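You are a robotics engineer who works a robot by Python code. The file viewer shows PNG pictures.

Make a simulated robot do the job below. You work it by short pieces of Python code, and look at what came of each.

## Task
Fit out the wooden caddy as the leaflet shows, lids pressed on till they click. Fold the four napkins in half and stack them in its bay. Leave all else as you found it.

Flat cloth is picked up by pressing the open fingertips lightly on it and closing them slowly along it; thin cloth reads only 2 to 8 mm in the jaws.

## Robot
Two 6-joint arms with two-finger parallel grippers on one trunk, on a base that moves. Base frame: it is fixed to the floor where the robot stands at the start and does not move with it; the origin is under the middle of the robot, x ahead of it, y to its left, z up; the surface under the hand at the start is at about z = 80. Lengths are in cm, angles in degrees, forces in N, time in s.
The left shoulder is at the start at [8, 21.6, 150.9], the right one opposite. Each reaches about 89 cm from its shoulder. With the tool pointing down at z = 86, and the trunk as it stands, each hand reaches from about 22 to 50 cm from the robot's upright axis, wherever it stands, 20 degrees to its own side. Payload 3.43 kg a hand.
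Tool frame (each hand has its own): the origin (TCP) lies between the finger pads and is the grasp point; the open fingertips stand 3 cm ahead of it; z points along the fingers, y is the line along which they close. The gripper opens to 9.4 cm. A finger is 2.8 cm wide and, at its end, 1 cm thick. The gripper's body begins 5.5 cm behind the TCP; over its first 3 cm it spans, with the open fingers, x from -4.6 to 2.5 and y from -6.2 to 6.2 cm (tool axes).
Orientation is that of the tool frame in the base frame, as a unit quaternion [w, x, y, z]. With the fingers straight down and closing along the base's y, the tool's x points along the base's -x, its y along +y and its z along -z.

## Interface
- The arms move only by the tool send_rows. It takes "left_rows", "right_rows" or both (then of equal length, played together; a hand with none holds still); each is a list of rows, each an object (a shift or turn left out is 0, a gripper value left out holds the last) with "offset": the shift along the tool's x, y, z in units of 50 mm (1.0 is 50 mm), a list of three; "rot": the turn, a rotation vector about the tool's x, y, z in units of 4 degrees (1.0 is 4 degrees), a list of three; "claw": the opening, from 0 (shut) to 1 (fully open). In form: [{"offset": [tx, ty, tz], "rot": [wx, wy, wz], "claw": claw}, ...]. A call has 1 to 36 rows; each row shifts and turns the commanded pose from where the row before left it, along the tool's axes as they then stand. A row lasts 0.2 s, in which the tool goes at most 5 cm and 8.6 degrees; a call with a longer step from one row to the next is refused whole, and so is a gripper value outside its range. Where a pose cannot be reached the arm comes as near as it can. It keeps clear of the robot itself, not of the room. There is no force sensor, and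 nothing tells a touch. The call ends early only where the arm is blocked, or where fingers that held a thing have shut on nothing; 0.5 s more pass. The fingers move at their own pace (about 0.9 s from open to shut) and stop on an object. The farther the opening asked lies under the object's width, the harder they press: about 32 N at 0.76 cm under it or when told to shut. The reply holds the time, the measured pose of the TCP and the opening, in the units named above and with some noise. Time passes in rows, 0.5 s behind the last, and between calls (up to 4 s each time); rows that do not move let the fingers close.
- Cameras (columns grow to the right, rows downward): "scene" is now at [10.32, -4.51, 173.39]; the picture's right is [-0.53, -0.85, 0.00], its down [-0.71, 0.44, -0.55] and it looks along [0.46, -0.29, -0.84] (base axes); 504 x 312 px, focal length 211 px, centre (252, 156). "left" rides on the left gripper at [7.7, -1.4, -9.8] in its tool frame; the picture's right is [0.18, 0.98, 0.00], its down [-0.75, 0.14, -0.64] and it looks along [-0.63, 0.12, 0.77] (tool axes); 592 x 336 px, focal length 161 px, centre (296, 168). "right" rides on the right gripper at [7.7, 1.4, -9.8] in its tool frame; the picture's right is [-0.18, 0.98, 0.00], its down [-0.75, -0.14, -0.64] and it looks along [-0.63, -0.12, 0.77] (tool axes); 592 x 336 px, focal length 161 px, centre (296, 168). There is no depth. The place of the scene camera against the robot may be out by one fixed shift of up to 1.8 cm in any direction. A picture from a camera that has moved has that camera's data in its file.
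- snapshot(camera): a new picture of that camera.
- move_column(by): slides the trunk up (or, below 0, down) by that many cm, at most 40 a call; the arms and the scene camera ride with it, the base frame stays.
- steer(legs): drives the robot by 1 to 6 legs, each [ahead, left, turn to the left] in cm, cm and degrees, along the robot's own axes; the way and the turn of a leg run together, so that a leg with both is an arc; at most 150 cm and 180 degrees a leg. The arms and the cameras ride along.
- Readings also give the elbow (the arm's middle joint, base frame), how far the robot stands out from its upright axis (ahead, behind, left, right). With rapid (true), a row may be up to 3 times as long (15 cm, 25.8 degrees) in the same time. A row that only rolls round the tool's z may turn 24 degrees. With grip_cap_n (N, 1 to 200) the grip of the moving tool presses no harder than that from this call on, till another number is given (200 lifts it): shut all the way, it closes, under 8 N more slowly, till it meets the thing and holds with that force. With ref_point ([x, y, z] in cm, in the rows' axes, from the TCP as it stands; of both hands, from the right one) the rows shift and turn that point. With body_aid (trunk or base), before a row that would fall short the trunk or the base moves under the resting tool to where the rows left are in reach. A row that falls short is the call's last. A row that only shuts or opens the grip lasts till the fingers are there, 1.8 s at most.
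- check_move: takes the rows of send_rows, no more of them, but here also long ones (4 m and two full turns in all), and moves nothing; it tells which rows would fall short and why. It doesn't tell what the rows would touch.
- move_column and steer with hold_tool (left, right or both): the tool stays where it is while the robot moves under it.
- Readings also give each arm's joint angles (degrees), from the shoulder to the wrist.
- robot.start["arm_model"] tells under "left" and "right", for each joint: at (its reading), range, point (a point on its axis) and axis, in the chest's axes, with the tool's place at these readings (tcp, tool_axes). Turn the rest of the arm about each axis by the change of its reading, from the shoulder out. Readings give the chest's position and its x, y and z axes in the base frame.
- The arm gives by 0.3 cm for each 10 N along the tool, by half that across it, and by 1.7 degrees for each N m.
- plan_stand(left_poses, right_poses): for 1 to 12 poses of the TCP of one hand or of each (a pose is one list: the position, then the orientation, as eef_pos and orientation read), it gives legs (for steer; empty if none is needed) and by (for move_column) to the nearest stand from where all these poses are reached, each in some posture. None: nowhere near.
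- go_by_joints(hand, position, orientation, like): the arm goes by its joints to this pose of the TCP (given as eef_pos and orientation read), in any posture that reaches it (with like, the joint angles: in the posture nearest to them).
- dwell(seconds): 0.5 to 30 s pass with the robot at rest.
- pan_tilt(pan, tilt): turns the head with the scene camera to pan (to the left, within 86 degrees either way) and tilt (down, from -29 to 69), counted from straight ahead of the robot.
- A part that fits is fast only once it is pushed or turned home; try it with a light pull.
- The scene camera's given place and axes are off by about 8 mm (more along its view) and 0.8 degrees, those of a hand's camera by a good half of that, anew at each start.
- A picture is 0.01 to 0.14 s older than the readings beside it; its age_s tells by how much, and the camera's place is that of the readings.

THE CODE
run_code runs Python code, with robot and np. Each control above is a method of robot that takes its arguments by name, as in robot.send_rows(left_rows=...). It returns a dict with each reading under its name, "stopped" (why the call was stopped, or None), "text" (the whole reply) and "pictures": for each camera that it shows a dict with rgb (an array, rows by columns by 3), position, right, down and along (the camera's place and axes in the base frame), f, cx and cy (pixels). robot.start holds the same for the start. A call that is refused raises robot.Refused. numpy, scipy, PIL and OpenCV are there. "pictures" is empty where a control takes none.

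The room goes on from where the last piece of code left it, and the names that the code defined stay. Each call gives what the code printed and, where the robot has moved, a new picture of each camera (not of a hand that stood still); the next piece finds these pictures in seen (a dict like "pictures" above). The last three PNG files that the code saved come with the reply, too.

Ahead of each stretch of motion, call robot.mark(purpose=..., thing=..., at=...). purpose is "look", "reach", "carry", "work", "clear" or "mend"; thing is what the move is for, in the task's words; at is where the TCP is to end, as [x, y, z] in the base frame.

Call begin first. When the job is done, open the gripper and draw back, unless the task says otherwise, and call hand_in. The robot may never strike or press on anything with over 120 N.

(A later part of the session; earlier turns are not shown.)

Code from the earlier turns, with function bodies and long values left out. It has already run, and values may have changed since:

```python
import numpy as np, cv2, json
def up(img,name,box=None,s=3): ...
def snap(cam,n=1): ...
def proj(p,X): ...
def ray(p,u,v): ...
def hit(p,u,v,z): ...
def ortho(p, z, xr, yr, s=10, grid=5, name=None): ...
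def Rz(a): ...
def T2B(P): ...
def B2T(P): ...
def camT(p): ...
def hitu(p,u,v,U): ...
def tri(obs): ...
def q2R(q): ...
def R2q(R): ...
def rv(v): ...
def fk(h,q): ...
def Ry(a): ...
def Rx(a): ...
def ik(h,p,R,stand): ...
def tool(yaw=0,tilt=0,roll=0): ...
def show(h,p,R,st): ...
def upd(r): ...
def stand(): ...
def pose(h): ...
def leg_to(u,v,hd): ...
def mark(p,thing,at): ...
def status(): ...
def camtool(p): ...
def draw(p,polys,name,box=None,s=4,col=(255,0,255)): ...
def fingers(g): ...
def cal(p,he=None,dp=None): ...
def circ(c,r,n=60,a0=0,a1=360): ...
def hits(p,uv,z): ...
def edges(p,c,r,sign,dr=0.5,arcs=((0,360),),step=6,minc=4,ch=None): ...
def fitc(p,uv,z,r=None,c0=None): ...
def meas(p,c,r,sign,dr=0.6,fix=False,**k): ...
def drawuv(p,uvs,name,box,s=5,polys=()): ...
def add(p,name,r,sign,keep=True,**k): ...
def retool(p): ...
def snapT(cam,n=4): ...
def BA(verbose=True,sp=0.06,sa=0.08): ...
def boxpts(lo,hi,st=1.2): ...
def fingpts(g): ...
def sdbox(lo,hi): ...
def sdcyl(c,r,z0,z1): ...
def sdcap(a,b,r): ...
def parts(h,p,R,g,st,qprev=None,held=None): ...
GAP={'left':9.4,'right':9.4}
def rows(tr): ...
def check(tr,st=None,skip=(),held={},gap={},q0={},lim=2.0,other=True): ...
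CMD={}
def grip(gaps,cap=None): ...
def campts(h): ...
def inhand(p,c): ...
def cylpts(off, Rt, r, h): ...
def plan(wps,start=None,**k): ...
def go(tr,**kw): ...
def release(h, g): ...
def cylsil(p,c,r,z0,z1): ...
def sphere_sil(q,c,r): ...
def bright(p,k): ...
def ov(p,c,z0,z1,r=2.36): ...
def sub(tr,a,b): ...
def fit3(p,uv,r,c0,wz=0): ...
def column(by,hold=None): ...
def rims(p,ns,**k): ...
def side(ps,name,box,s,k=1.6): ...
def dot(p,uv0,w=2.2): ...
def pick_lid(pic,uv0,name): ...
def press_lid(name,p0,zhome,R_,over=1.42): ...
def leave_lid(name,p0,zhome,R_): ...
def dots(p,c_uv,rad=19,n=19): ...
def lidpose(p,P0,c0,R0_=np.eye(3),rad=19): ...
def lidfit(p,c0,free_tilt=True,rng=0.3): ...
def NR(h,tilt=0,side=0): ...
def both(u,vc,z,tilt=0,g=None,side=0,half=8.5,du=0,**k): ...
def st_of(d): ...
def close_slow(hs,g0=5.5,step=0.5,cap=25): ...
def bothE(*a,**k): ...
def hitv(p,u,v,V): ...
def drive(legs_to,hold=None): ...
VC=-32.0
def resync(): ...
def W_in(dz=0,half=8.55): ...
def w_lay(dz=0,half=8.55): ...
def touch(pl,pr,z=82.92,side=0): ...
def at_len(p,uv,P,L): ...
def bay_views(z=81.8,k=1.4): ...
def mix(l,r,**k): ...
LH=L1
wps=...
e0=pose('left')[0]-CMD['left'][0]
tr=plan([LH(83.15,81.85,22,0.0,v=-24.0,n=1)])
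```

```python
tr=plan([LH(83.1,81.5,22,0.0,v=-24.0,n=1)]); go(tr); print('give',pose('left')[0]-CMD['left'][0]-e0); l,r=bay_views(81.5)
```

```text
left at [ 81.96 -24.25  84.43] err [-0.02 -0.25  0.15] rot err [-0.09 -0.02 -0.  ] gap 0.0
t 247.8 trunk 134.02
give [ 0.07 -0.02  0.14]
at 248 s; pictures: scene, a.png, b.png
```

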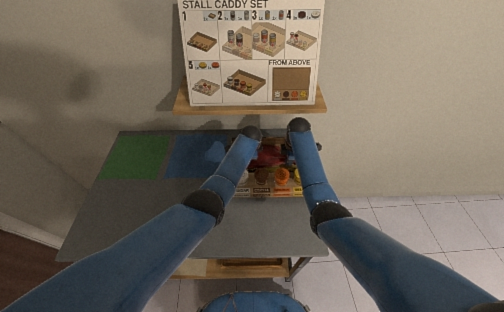

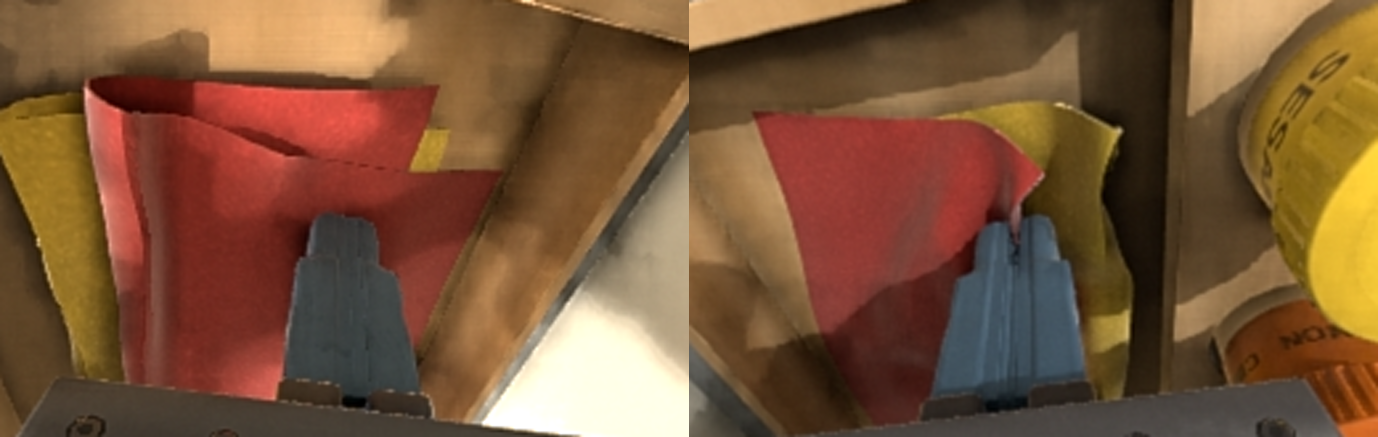

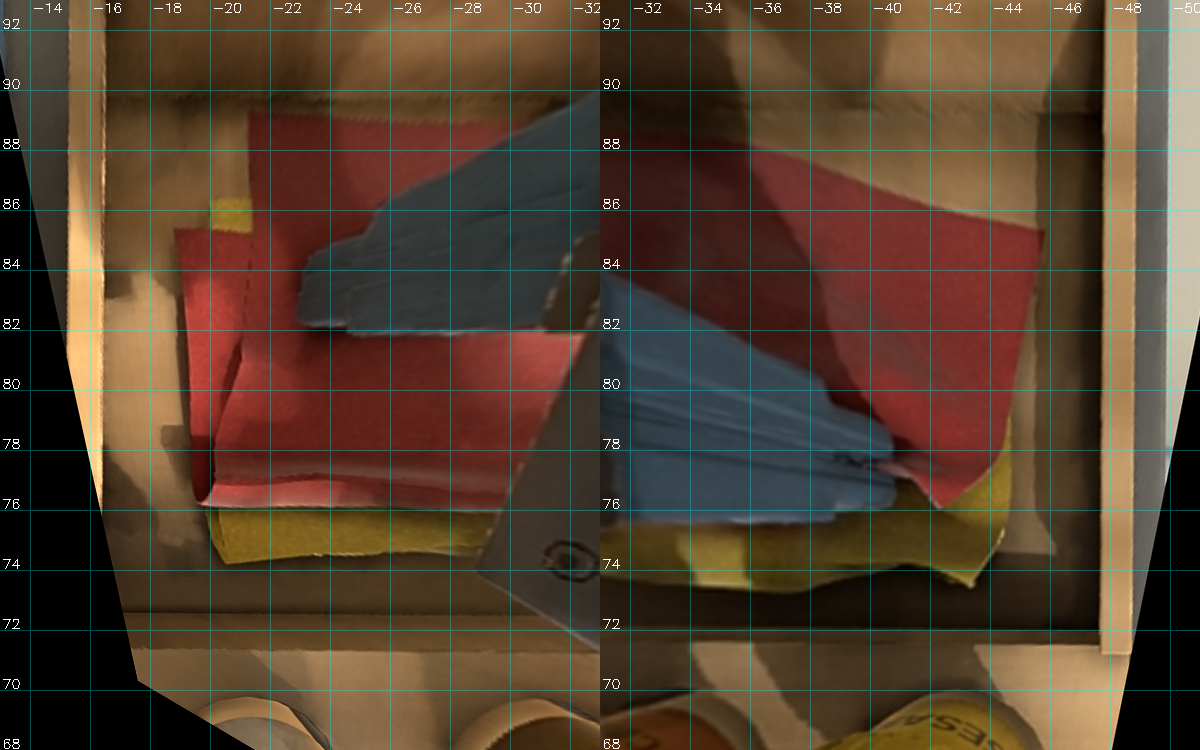

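```python
tr=plan([LH(83.1,81.8,22,0.0,v=-24.0,n=1),LH(81.8,81.8,22,0.0,v=-23.5,n=3)]); go(tr); print('give',pose('left')[0]-CMD['left'][0]-e0); l,r=bay_views(81.5)
```

```text
left at [ 80.61 -23.74  84.59] err [-0.06 -0.24  0.01] rot err [-0.11  0.13 -0.01] gap 0.0
t 249.3 trunk 134.02
give [ 0.03 -0.01  0.  ]
at 249 s; pictures: scene, left, a.png, b.png
```

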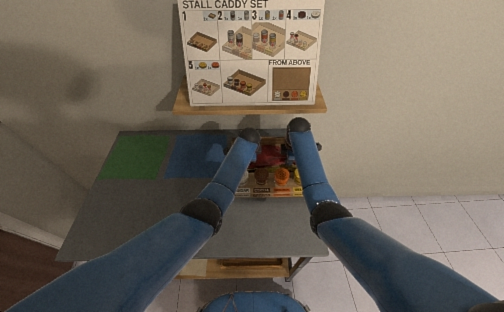

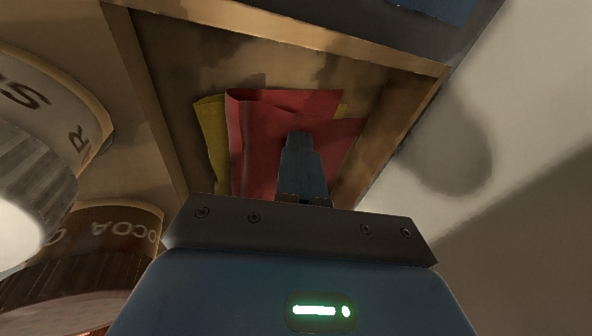

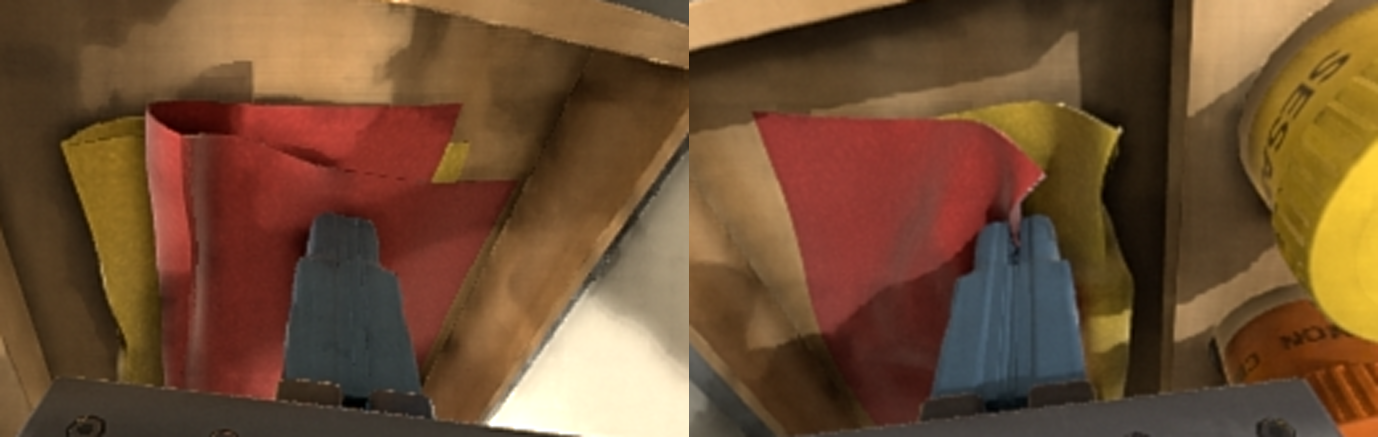

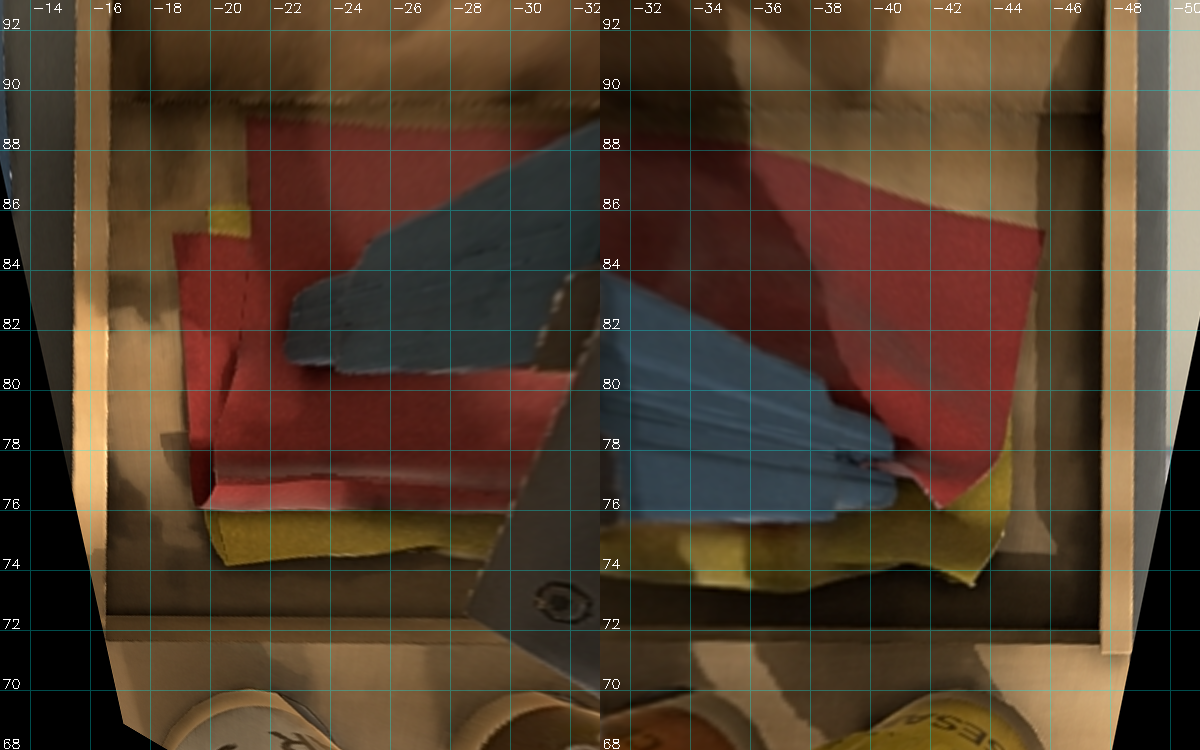

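```python
tr=plan([LH(81.8,81.55,22,0.0,v=-23.5,n=1),LH(80.6,81.55,22,0.0,v=-23.05,n=3)]); go(tr); print('give',pose('left')[0]-CMD['left'][0]-e0); l,r=bay_views(81.5)
```

```text
left at [ 79.43 -23.24  84.45] err [-0.05 -0.19  0.12] rot err [-0.09 -0.02 -0.  ] gap 0.0
t 250.9 trunk 134.02
give [0.04 0.03 0.11]
at 251 s; pictures: scene, left, a.png, b.png
```

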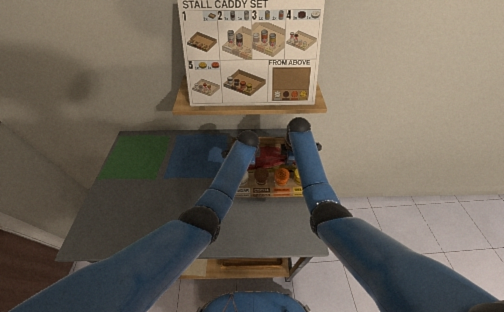

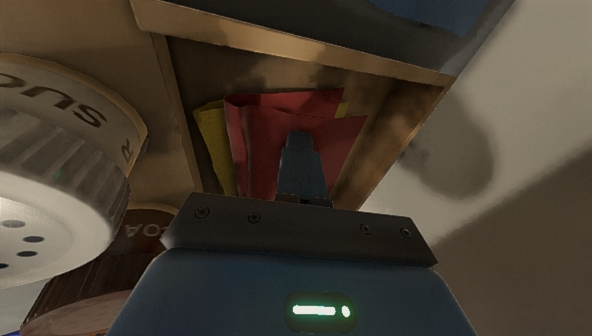

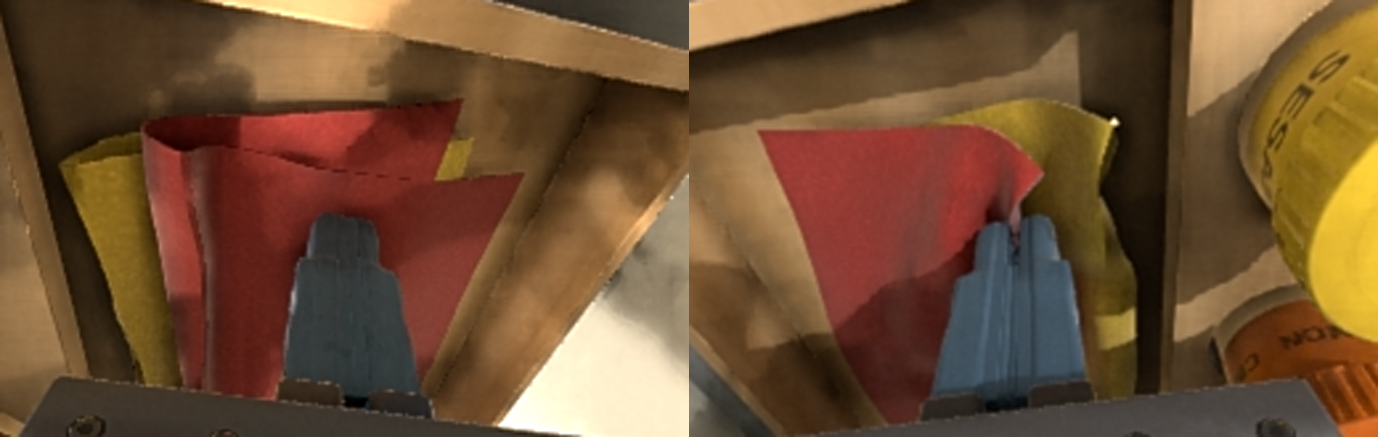

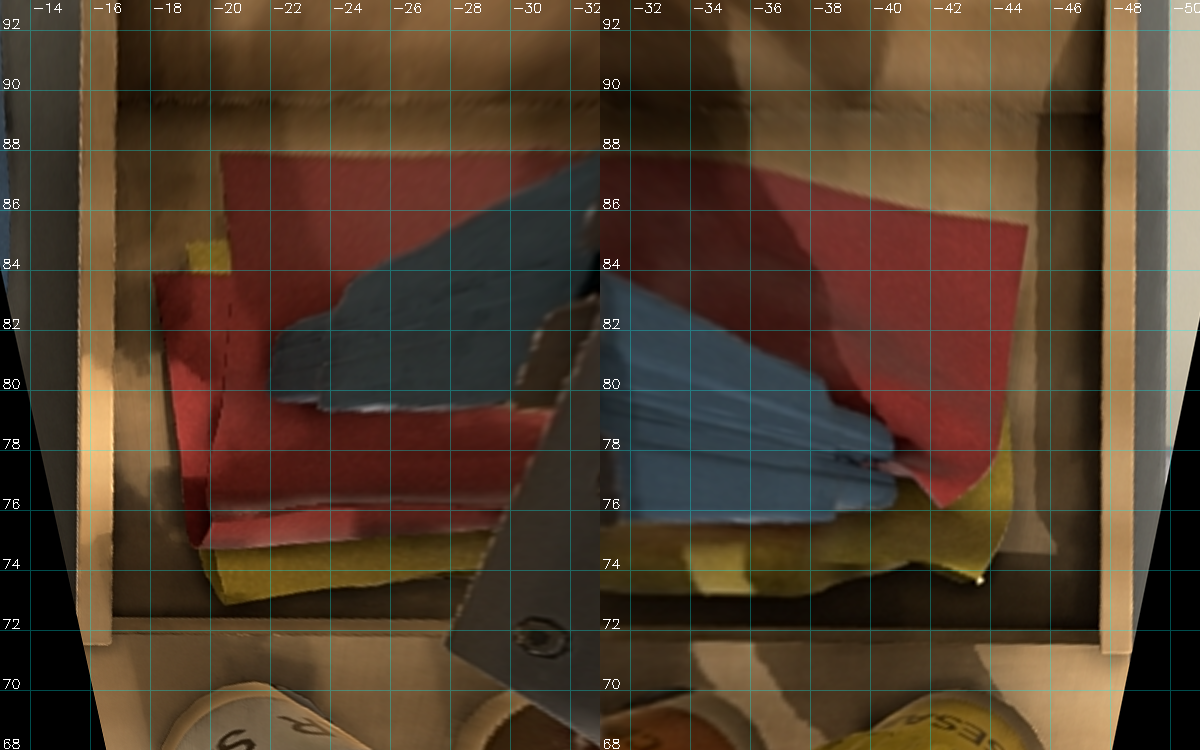

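```python
wps=[LH(81.3,82.8,23,0.0,v=-23.05,n=1),LH(86.5,83.2,32,0.0,v=-23.0,n=3),LH(87.9,82.5,34,0.0,v=-23.0,n=1),LH(88.0,81.58,34,0.0,v=-23.0,n=3)]
tr=plan(wps); check(tr)
```

```text
left rows 10 min margin 31 at 10 [-20.  45.   0.  33. -16. -47. -62.] max d 67.3 max jump 5 end q [-20.  45.   0.  33. -16. -47. -62.]
  arms apart 8.0 (0, 'body', 'body')
  close: ['l finger-bayfloor -0.2@10', 'l body-cocoa_lid -0.0@0', 'l body-sugar_lid -0.0@0', 'l body-sugar 0.4@0', 'l body-cocoa 0.4@0', 'l finger-wallB 0.8@10', 'l finger-table 0.8@10']
at 251 s; pictures: none, as the robot has not moved
```

```python
wps=[LH(81.5,82.8,23,0.0,v=-23.05,n=1),LH(86.5,83.2,33,0.0,v=-23.0,n=3),LH(87.9,82.5,36,0.0,v=-23.0,n=1),LH(88.0,81.62,36,0.0,v=-23.0,n=3)]
tr=plan(wps); check(tr); mark('mend','red napkin',list(tr['left'][-1][0])); go(tr); print('give',pose('left')[0]-CMD['left'][0]-e0); l,r=bay_views(81.4)
```

```text
left rows 10 min margin 34 at 10 [-21.  43.   0.  36. -17. -46. -61.] max d 66.9 max jump 5 end q [-21.  43.   0.  36. -17. -46. -61.]
  arms apart 8.0 (0, 'body', 'body')
  close: ['l finger-bayfloor -0.2@10', 'l body-cocoa_lid -0.0@0', 'l body-sugar_lid -0.0@0', 'l body-sugar 0.4@0', 'l body-cocoa 0.4@0', 'l finger-wallB 0.8@10', 'l finger-table 0.8@10']
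left at [ 86.21 -23.24  84.13] err [-0.02 -0.24  0.08] rot err [-0.11 -0.16  0.03] gap 0.0
t 253.7 trunk 134.02
give [ 0.07 -0.01  0.07]
at 254 s; pictures: scene, left, a.png, b.png
```

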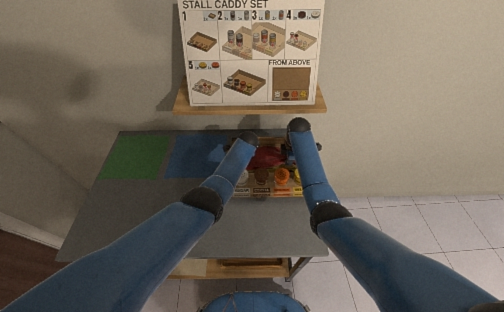

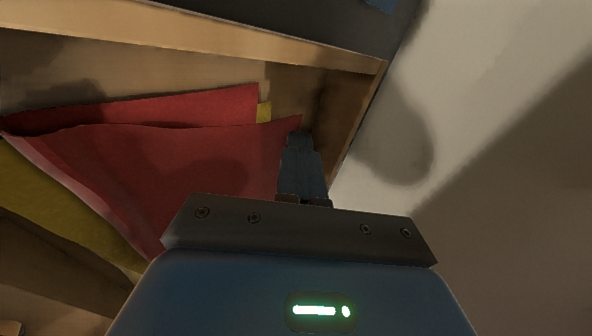

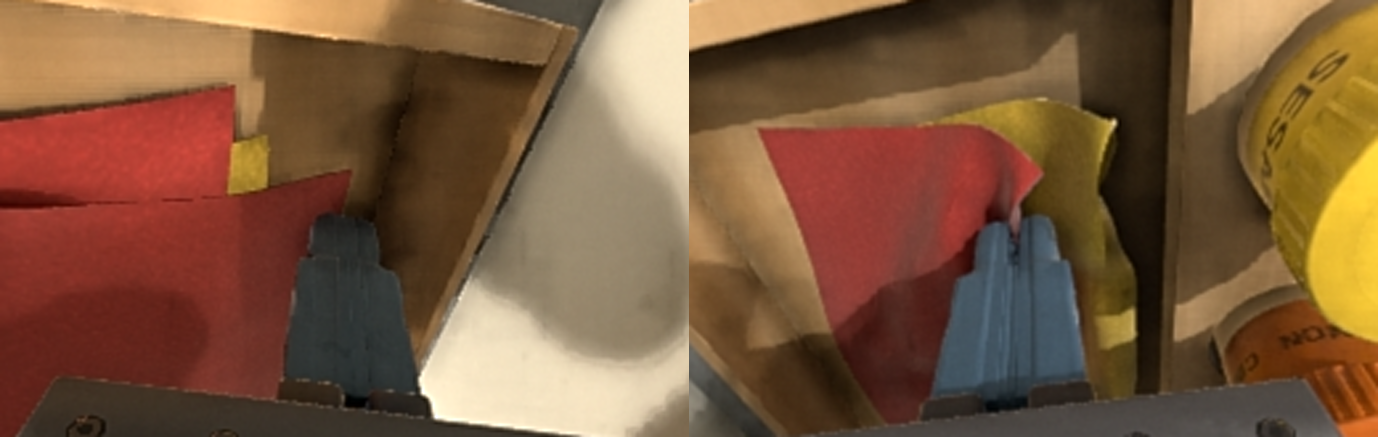

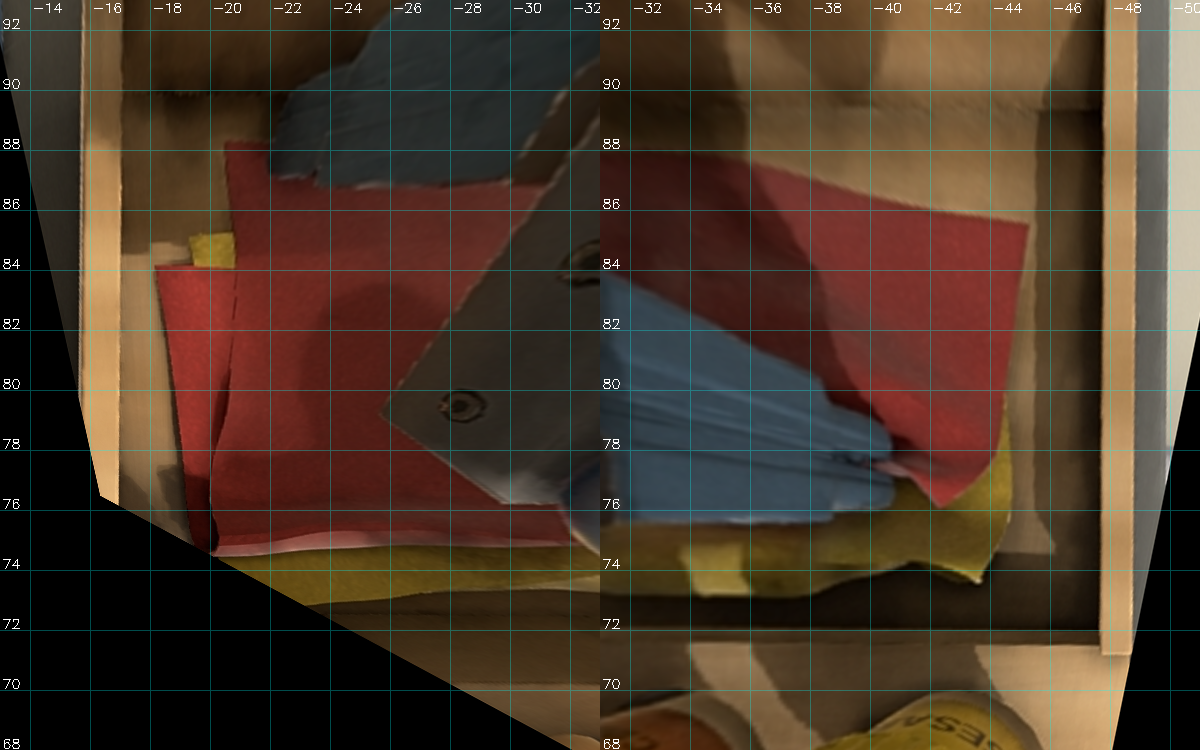

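```python
tr=plan([LH(88.0,81.58,36,0.0,v=-23.0,n=1),LH(86.0,81.58,36,0.0,v=-21.9,n=5)]); check(tr); go(tr); print('give',pose('left')[0]-CMD['left'][0]-e0); l,r=bay_views(81.4)
```

```text
left rows 8 min margin 34 at 1 [-21.  43.   0.  36. -17. -46. -61.] max d 67.0 max jump 3 end q [-20.  36.   0.  49. -15. -52. -63.]
  arms apart 8.0 (0, 'body', 'body')
  close: ['l finger-bayfloor -0.2@3', 'l finger-wallB 0.8@0', 'l finger-table 0.8@3']
left at [ 84.19 -22.15  84.13] err [-0.05 -0.25  0.12] rot err [-0.08 -0.18 -0.06] gap 0.0
t 255.6 trunk 134.02
give [ 0.04 -0.03  0.11]
at 256 s; pictures: scene, left, a.png, b.png
```

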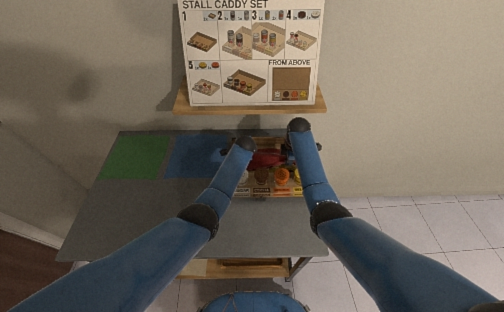

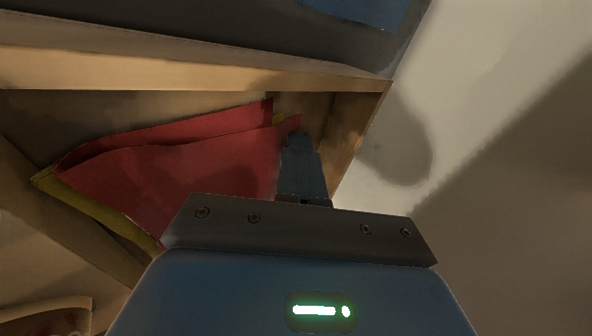

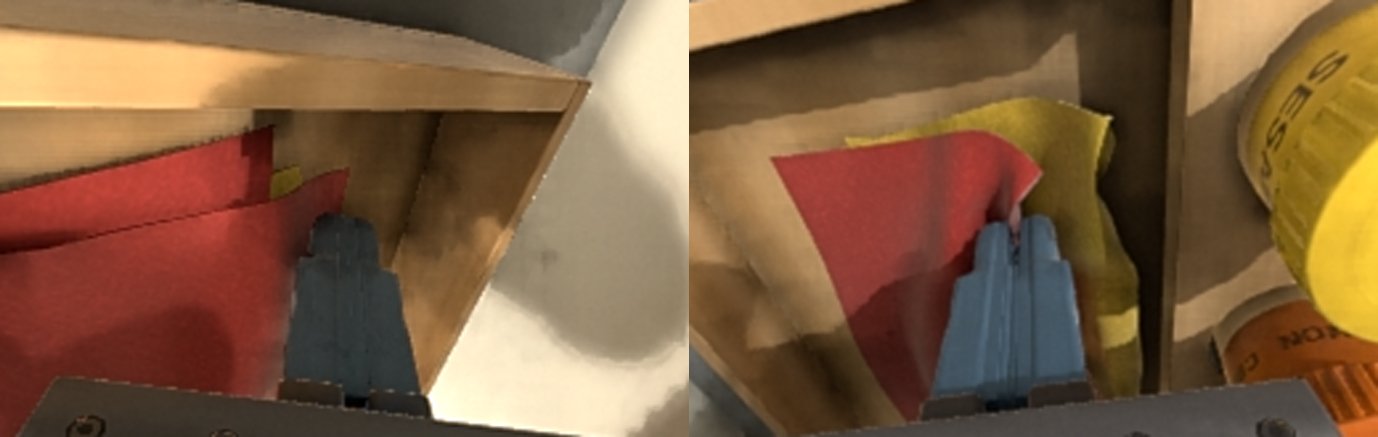

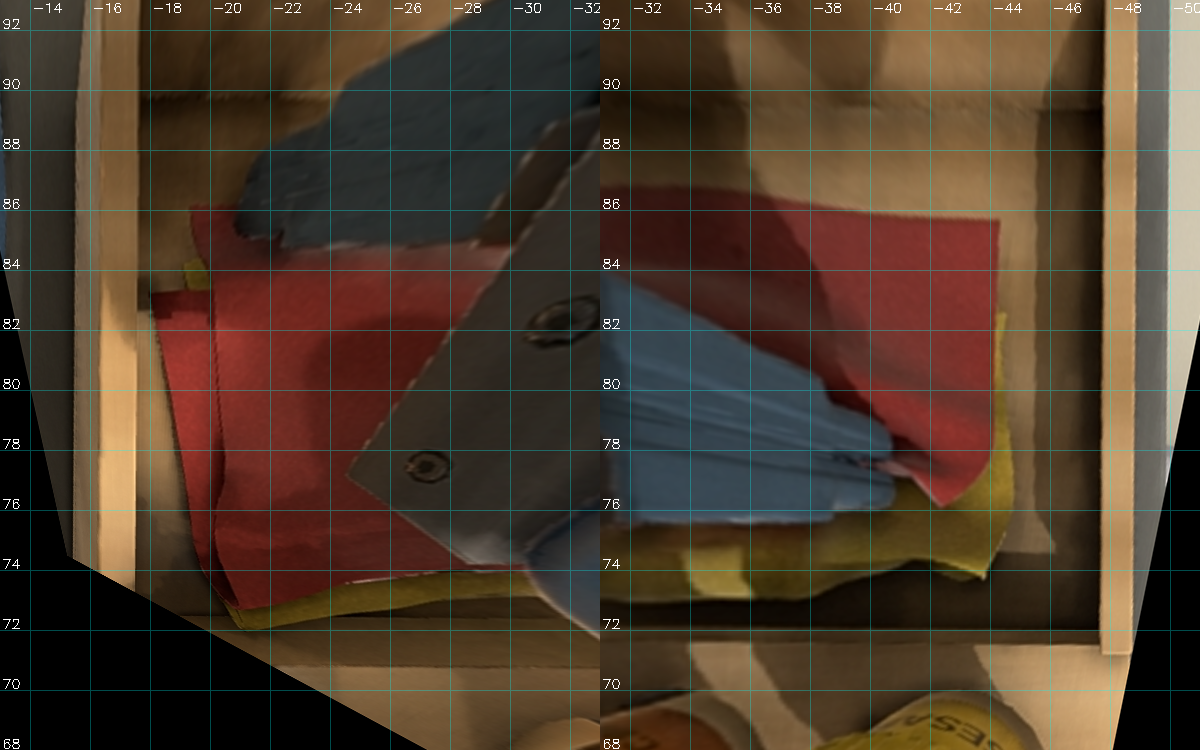

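```python
tr=plan([LH(85.0,81.6,34,0.0,v=-21.4,n=3)]); check(tr); go(tr); print('give',pose('left')[0]-CMD['left'][0]-e0); l,r=bay_views(81.4)
```

```text
left rows 5 min margin 47 at 0 [-20.  36.   0.  49. -15. -52. -63.] max d 65.0 max jump 1 end q [-20.  35.   0.  52. -14. -55. -65.]
  arms apart 9.1 (0, 'body', 'body')
  close: ['l finger-bayfloor -0.2@0', 'l finger-table 0.8@0']
left at [ 83.26 -21.63  84.16] err [-0.06 -0.23  0.07] rot err [-0.13 -0.3  -0.24] gap 0.0
t 257.0 trunk 134.02
give [ 0.03 -0.    0.06]
at 258 s; pictures: scene, left, a.png, b.png
```

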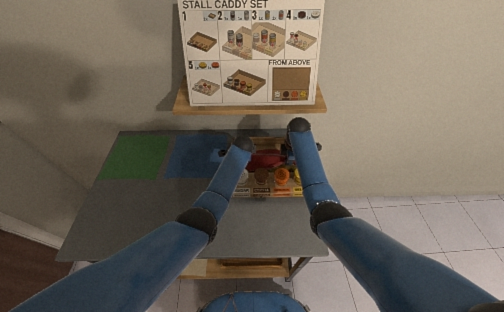

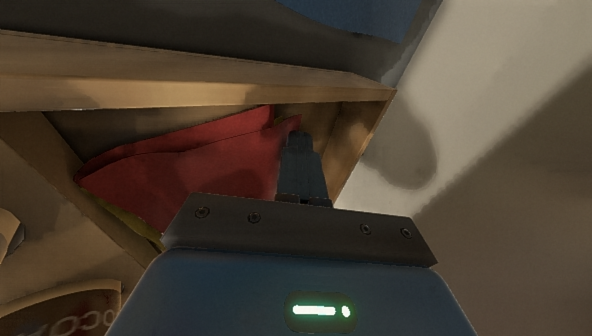

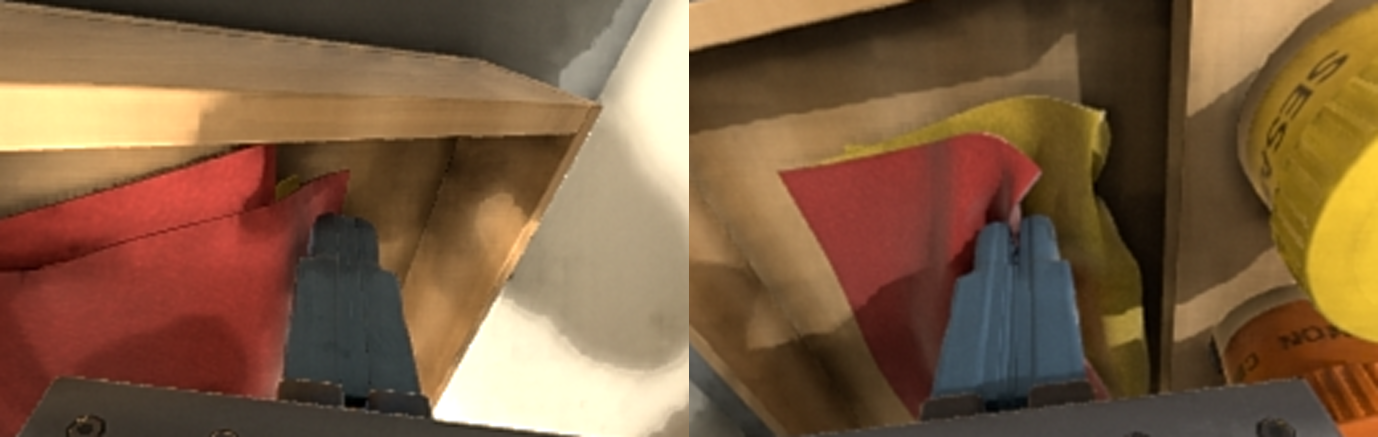

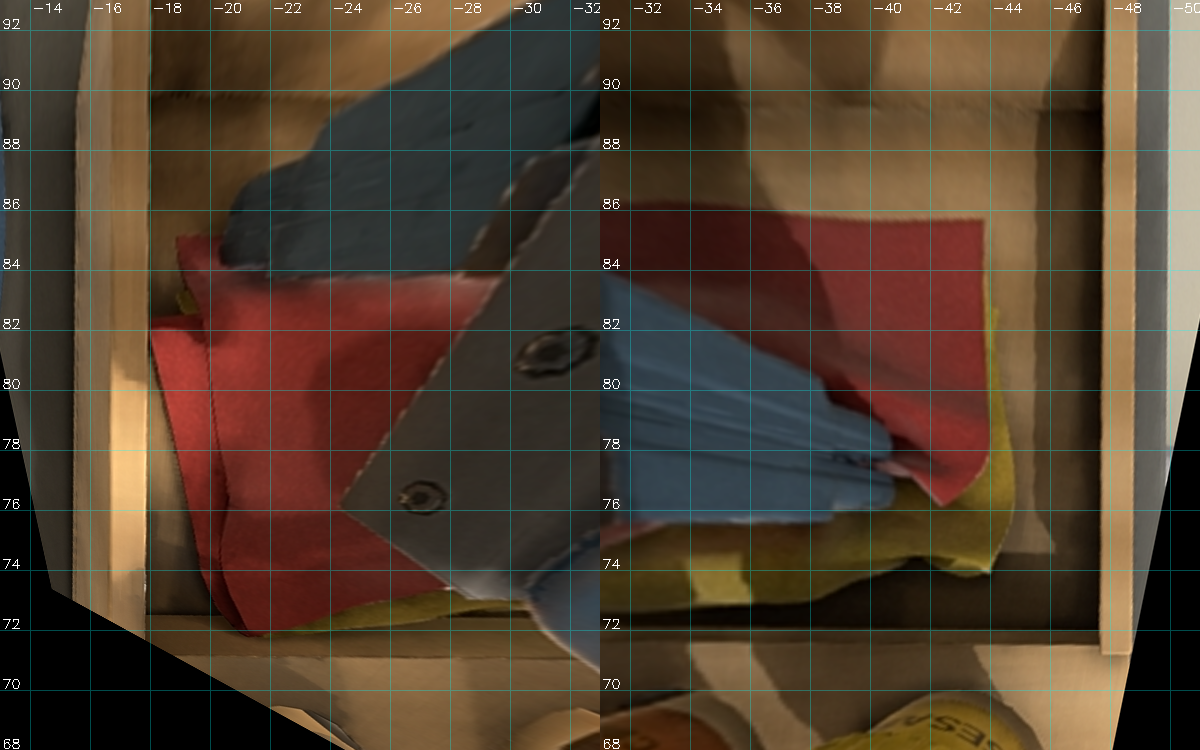

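```python
def LC(u,v,z,tilt,sd,**k):
    """outer near corner of the shut left fingertip at (u,v,z)"""
    R=NR('left',tilt,sd); p=np.array([u,v,z])-R@np.array([1.2,-0.7,3.0])
    d={'left':(p,R,0.0)}; d.update(k); return d
print(NR('left',23,10))
wps=[LH(85.0,82.5,33,0.0,v=-21.4,n=1),LC(81.7,-18.7,82.1,23,10,n=3),LC(81.6,-18.7,81.27,23,10,n=3)]
tr=plan(wps); check(tr)
tr2=plan(wps+[LC(85.6,-19.4,81.27,31,10,n=6)]); check(tr2)
```

```text
[[ 0.07  0.92  0.38]
 [ 0.98  0.   -0.17]
 [-0.16  0.39 -0.91]]
left rows 9 min margin 47 at 6 [-14.  33.   0.  59.   4. -68. -78.] max d 64.4 max jump 5 end q [-14.  33.   0.  58.   4. -67. -78.]
  arms apart 9.6 (0, 'body', 'body')
  close: ['l finger-bayfloor -0.2@0', 'l finger-table 0.8@0', 'l finger-wallL 1.1@9', 'l body-sugar_lid 1.2@9', 'l body-wallL 1.4@9', 'l body-sugar 1.6@9']
left rows 15 min margin 47 at 6 [-14.  33.   0.  59.   4. -68. -78.] max d 64.7 max jump 6 end q [-14.  36.   0.  50.   3. -55. -79.]
  arms apart 9.6 (0, 'body', 'body')
  close: ['l finger-bayfloor -0.2@0', 'l body-wallL 0.2@15', 'l finger-table 0.8@0', 'l finger-wallL 1.2@8', 'l body-sugar_lid 1.3@7', 'l body-sugar 1.7@8']
at 258 s; pictures: none, as the robot has not moved
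```

```python
wps=[LH(85.0,82.5,33,0.0,v=-21.4,n=1),LC(81.7,-18.6,82.1,23,8,n=3),LC(81.6,-18.6,81.27,23,8,n=3)]
tr2=plan(wps+[LC(85.6,-19.4,81.27,28,8,n=6)]); check(tr2)
tr=plan(wps); mark('mend','red napkin',list(tr['left'][-1][0])); go(tr); print('give',pose('left')[0]-CMD['left'][0]-e0); l,r=bay_views(81.4)
```

```text
left rows 15 min margin 44 at 15 [-15.  39.   0.  46.   1. -57. -77.] max d 65.4 max jump 5 end q [-15.  39.   0.  46.   1. -57. -77.]
  arms apart 9.6 (0, 'body', 'body')
  close: ['l finger-bayfloor -0.2@0', 'l body-wallL 0.8@15', 'l finger-table 0.8@0', 'l finger-wallL 1.2@8', 'l body-sugar_lid 1.3@7', 'l body-sugar 1.7@8']
left at [ 80.96 -19.57  84.47] err [-0.06 -0.2   0.04] rot err [-0.12  0.04 -0.21] gap 0.0
t 260.5 trunk 134.02
give [0.03 0.02 0.03]
at 261 s; pictures: scene, left, a.png, b.png
```

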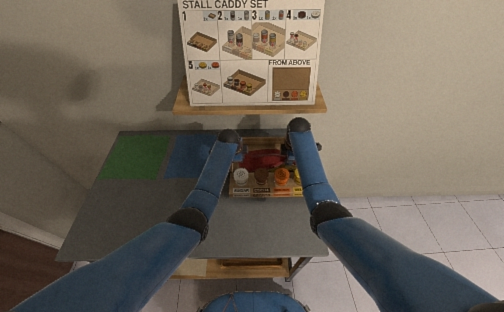

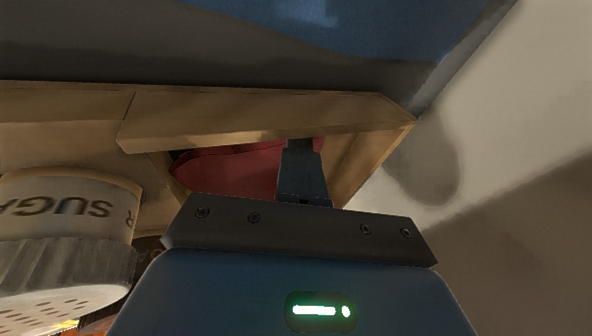

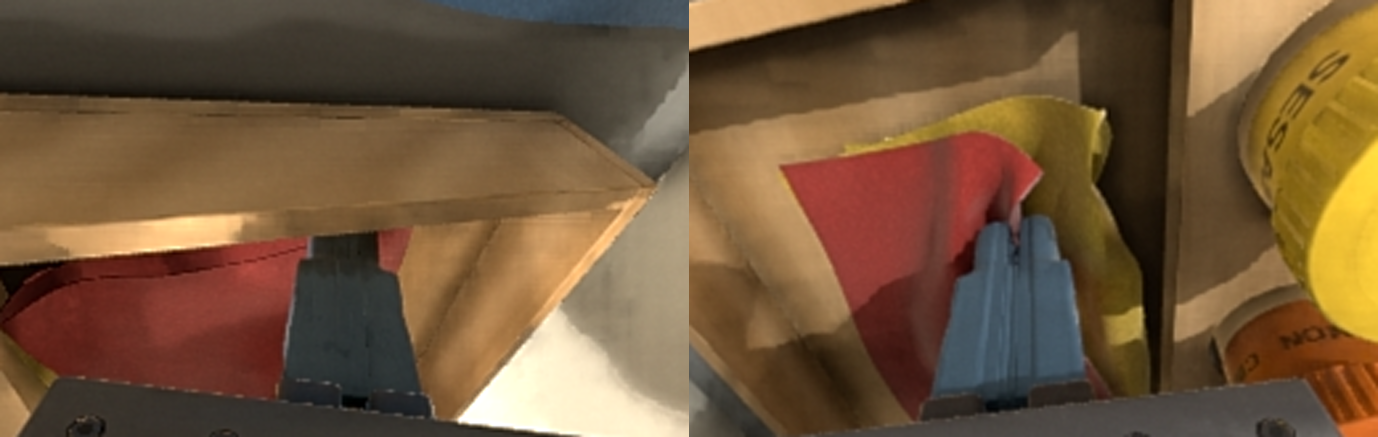

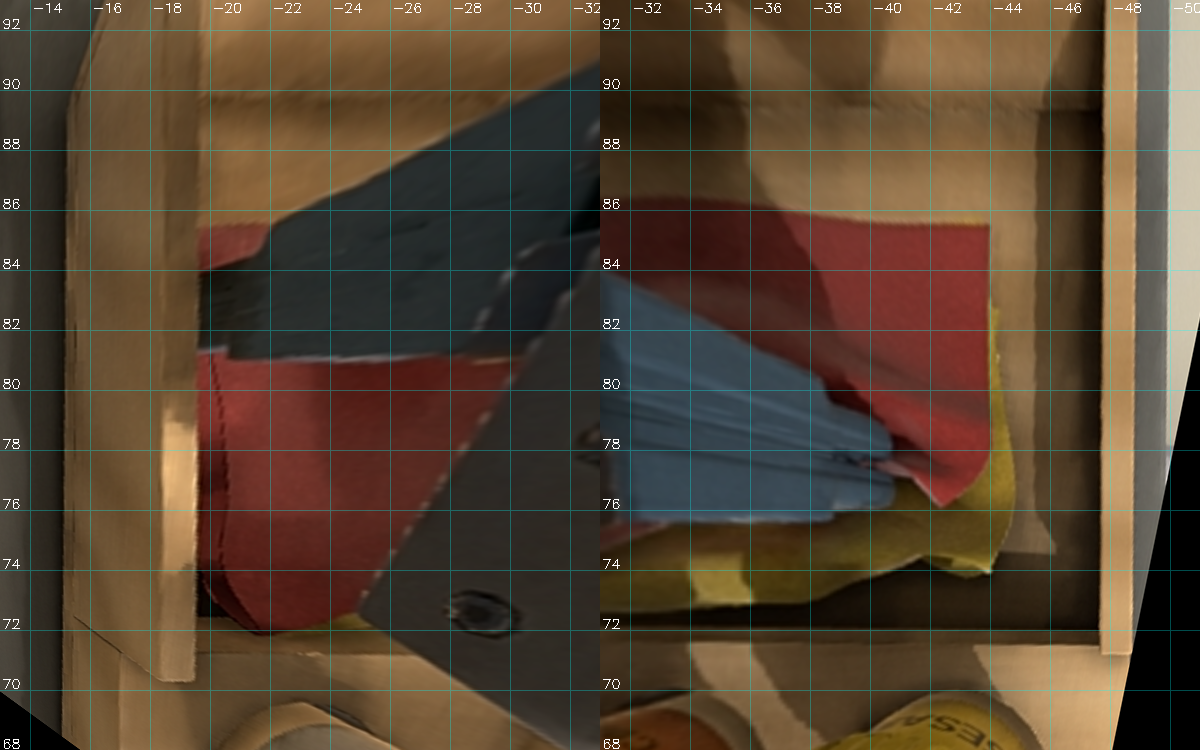

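```python
tr=plan([LC(81.6,-18.6,81.17,23,8,n=1),LC(84.6,-19.4,81.17,27,8,n=6)]); check(tr); go(tr); print('give',pose('left')[0]-CMD['left'][0]-e0); l,r=bay_views(81.4)
```

```text
left rows 9 min margin 47 at 9 [-15.  38.   0.  49.   1. -59. -77.] max d 64.9 max jump 1 end q [-15.  38.   0.  49.   1. -59. -77.]
  arms apart 11.9 (9, 'body', 'body')
  close: ['l finger-bayfloor -0.2@9', 'l finger-table 0.8@9', 'l body-wallL 0.9@9', 'l finger-wallL 1.2@1', 'l body-sugar_lid 1.2@1', 'l body-sugar 1.6@1']
left at [ 83.7  -20.39  84.4 ] err [-0.1  -0.22  0.12] rot err [-0.02  0.28 -0.22] gap 0.0
t 262.5 trunk 134.02
give [-0.01  0.01  0.11]
at 263 s; pictures: scene, left, a.png, b.png
```

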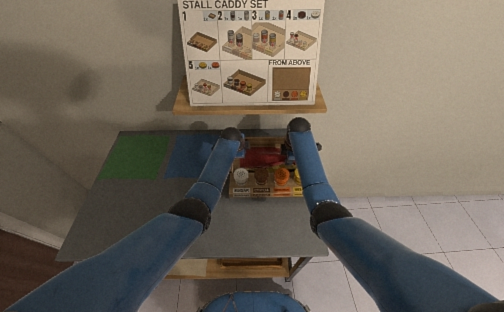

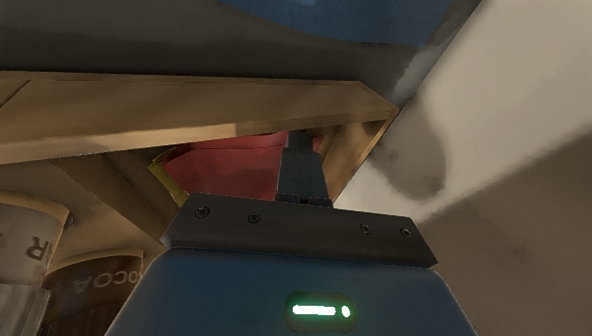

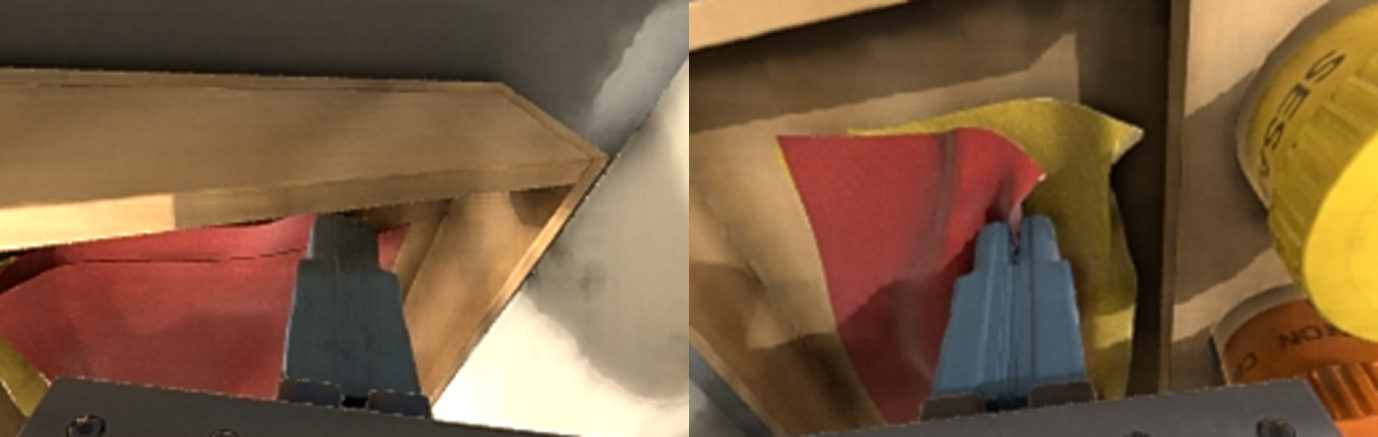

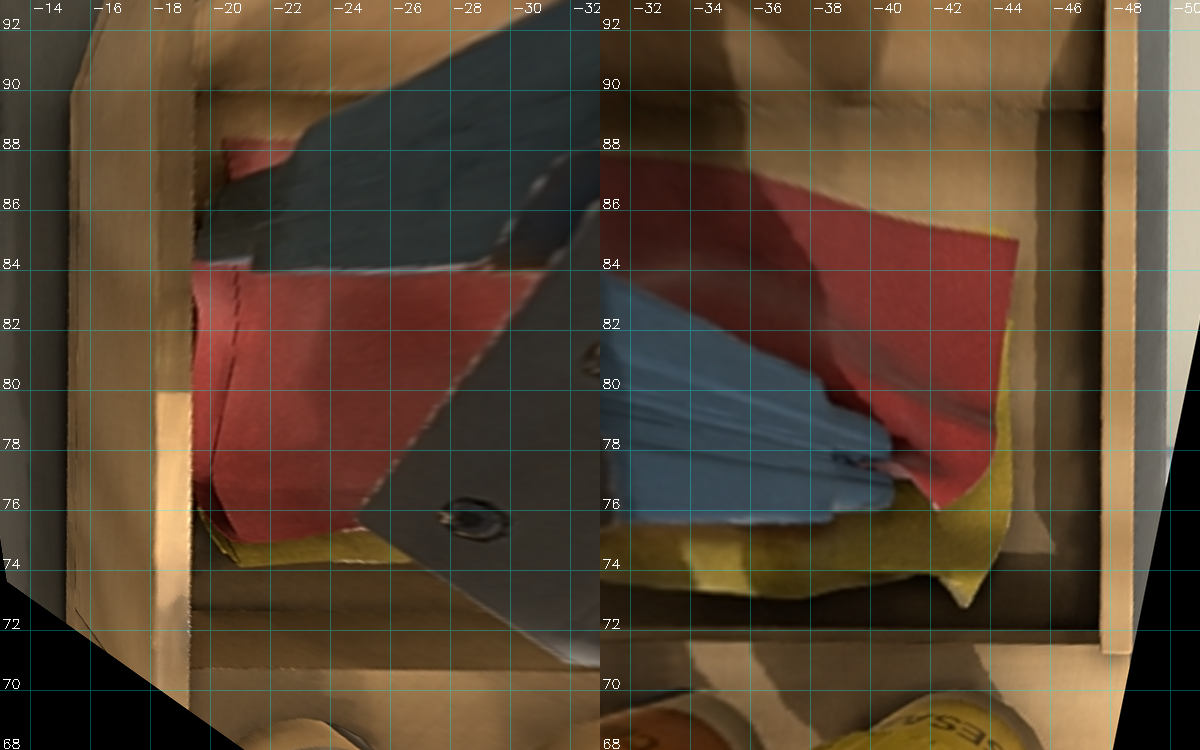

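```python
tr=plan([LC(87.1,-20.1,81.19,32,7,n=6)]); check(tr); go(tr); print('give',pose('left')[0]-CMD['left'][0]-e0); l,r=bay_views(81.4)
```

```text
left rows 8 min margin 40 at 8 [-16.  41.   0.  42.  -2. -50. -75.] max d 66.2 max jump 1 end q [-16.  41.   0.  42.  -2. -50. -75.]
  arms apart 11.2 (8, 'body', 'body')
  close: ['l finger-bayfloor -0.2@4', 'l finger-table 0.8@4', 'l body-wallL 0.9@2', 'l finger-wallB 1.1@8', 'l finger-wallL 1.9@0']
left at [ 85.94 -21.08  84.34] err [-0.1  -0.15  0.13] rot err [ 0.01  0.2  -0.24] gap 0.0
t 264.3 trunk 134.02
give [-0.01  0.08  0.12]
at 264 s; pictures: scene, left, a.png, b.png
```

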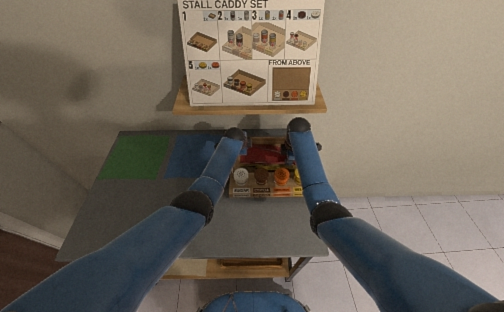

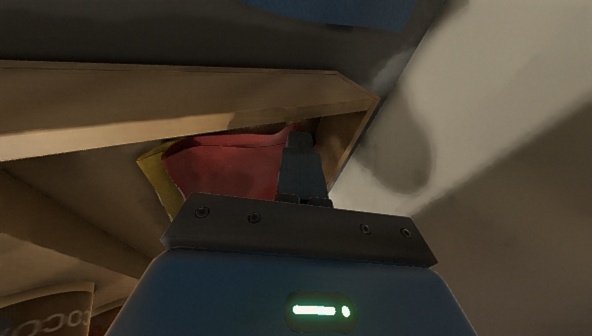

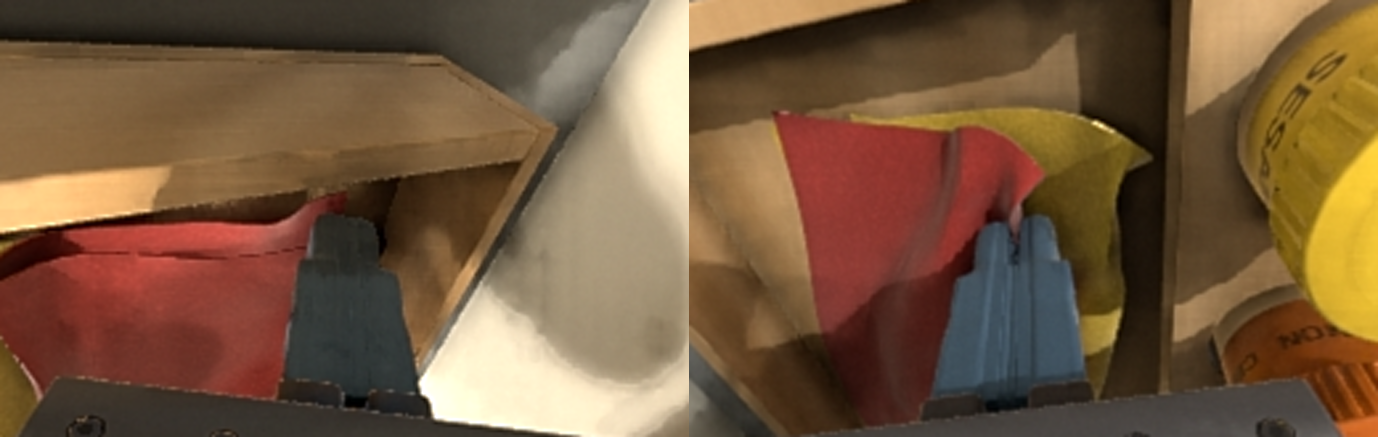

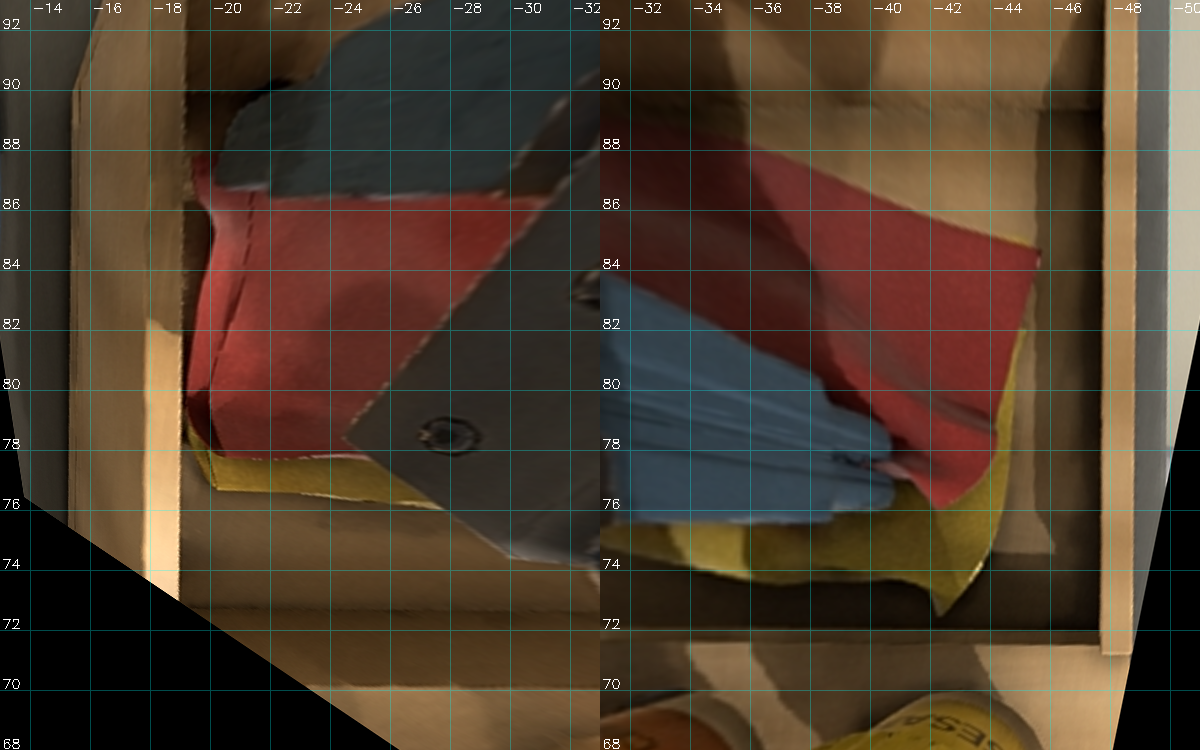

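```python
mark('clear','red napkin',[75.7,-32,95.7])
GAP['right']=0.6
def RH(u,z,tilt,g,half=8.5,**k):
    a=bothE(u,VC,z,tilt,g,half=half); d={'right':a['right']}; d.update(k); return d
def two(a,b,**k):
    d=dict(k); d['left']=a['left']; d['right']=b['right']; return d
wps=[two(LC(87.0,-20.1,81.8,32,7),RH(76.9,83.0,6,2.4,half=8.1),n=3),
     two(LH(85.5,85.5,31,1.0,v=-22.0),RH(75.8,86,5,2.4,half=8.2),n=3),
     bothE(79,VC,92,27,3.5,n=4)]
tr=plan(wps); check(tr); go(tr); status(); l,r=bay_views(81.5)
```

```text
left rows 12 min margin 29 at 12 [-23.  31.   0.  80. -11. -86. -68.] max d 66.2 max jump 6 end q [-23.  31.   0.  80. -11. -86. -68.]
right rows 12 min margin 17 at 7 [ -6.  32.   0.  72.  -1. -98. -85.] max d 61.9 max jump 5 end q [ -6.  25.   0.  90.  -3. -88. -85.]
  arms apart 7.8 (12, 'body', 'body')
  close: ['l finger-bayfloor -0.2@0', 'l finger-table 0.8@0', 'r fore-shelf 0.9@0', 'l finger-wallB 1.1@0', 'l body-wallL 1.3@0', 'r wrist-shelf 1.3@0', 'r finger-bayfloor 1.6@0', 'r body-sesame_lid 1.7@0', 'r body-cinn_lid 1.7@0']
left at [ 77.54 -23.67  94.65] err [-0.1  -0.17 -0.02] rot err [-0.13 -0.22 -0.09] gap 3.6
right at [ 77.6  -40.63  94.7 ] err [-0.04 -0.13  0.03] rot err [0.   0.38 0.03] gap 3.46
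t 268.2 trunk 134.02
t 268.2 stopped None stand [ 11.89 -23.6   -0.5  134.02] out [70.0, 40.0, 34.0, 37.0]
  left [ 77.54 -23.67  94.65] z [ 0.46 -0.   -0.89] y [ 0.89 -0.    0.46] gap 3.6 [-23.6, 30.9, 0.0, 80.4, -10.7, -86.2, -67.6]
  right [ 77.6  -40.63  94.7 ] z [ 0.45  0.   -0.89] y [-0.89 -0.   -0.45] gap 3.46 [-5.9, 24.9, 0.0, 90.5, -2.3, -88.8, -85.2]
at 268 s; pictures: scene, right, left, a.png, b.png
```

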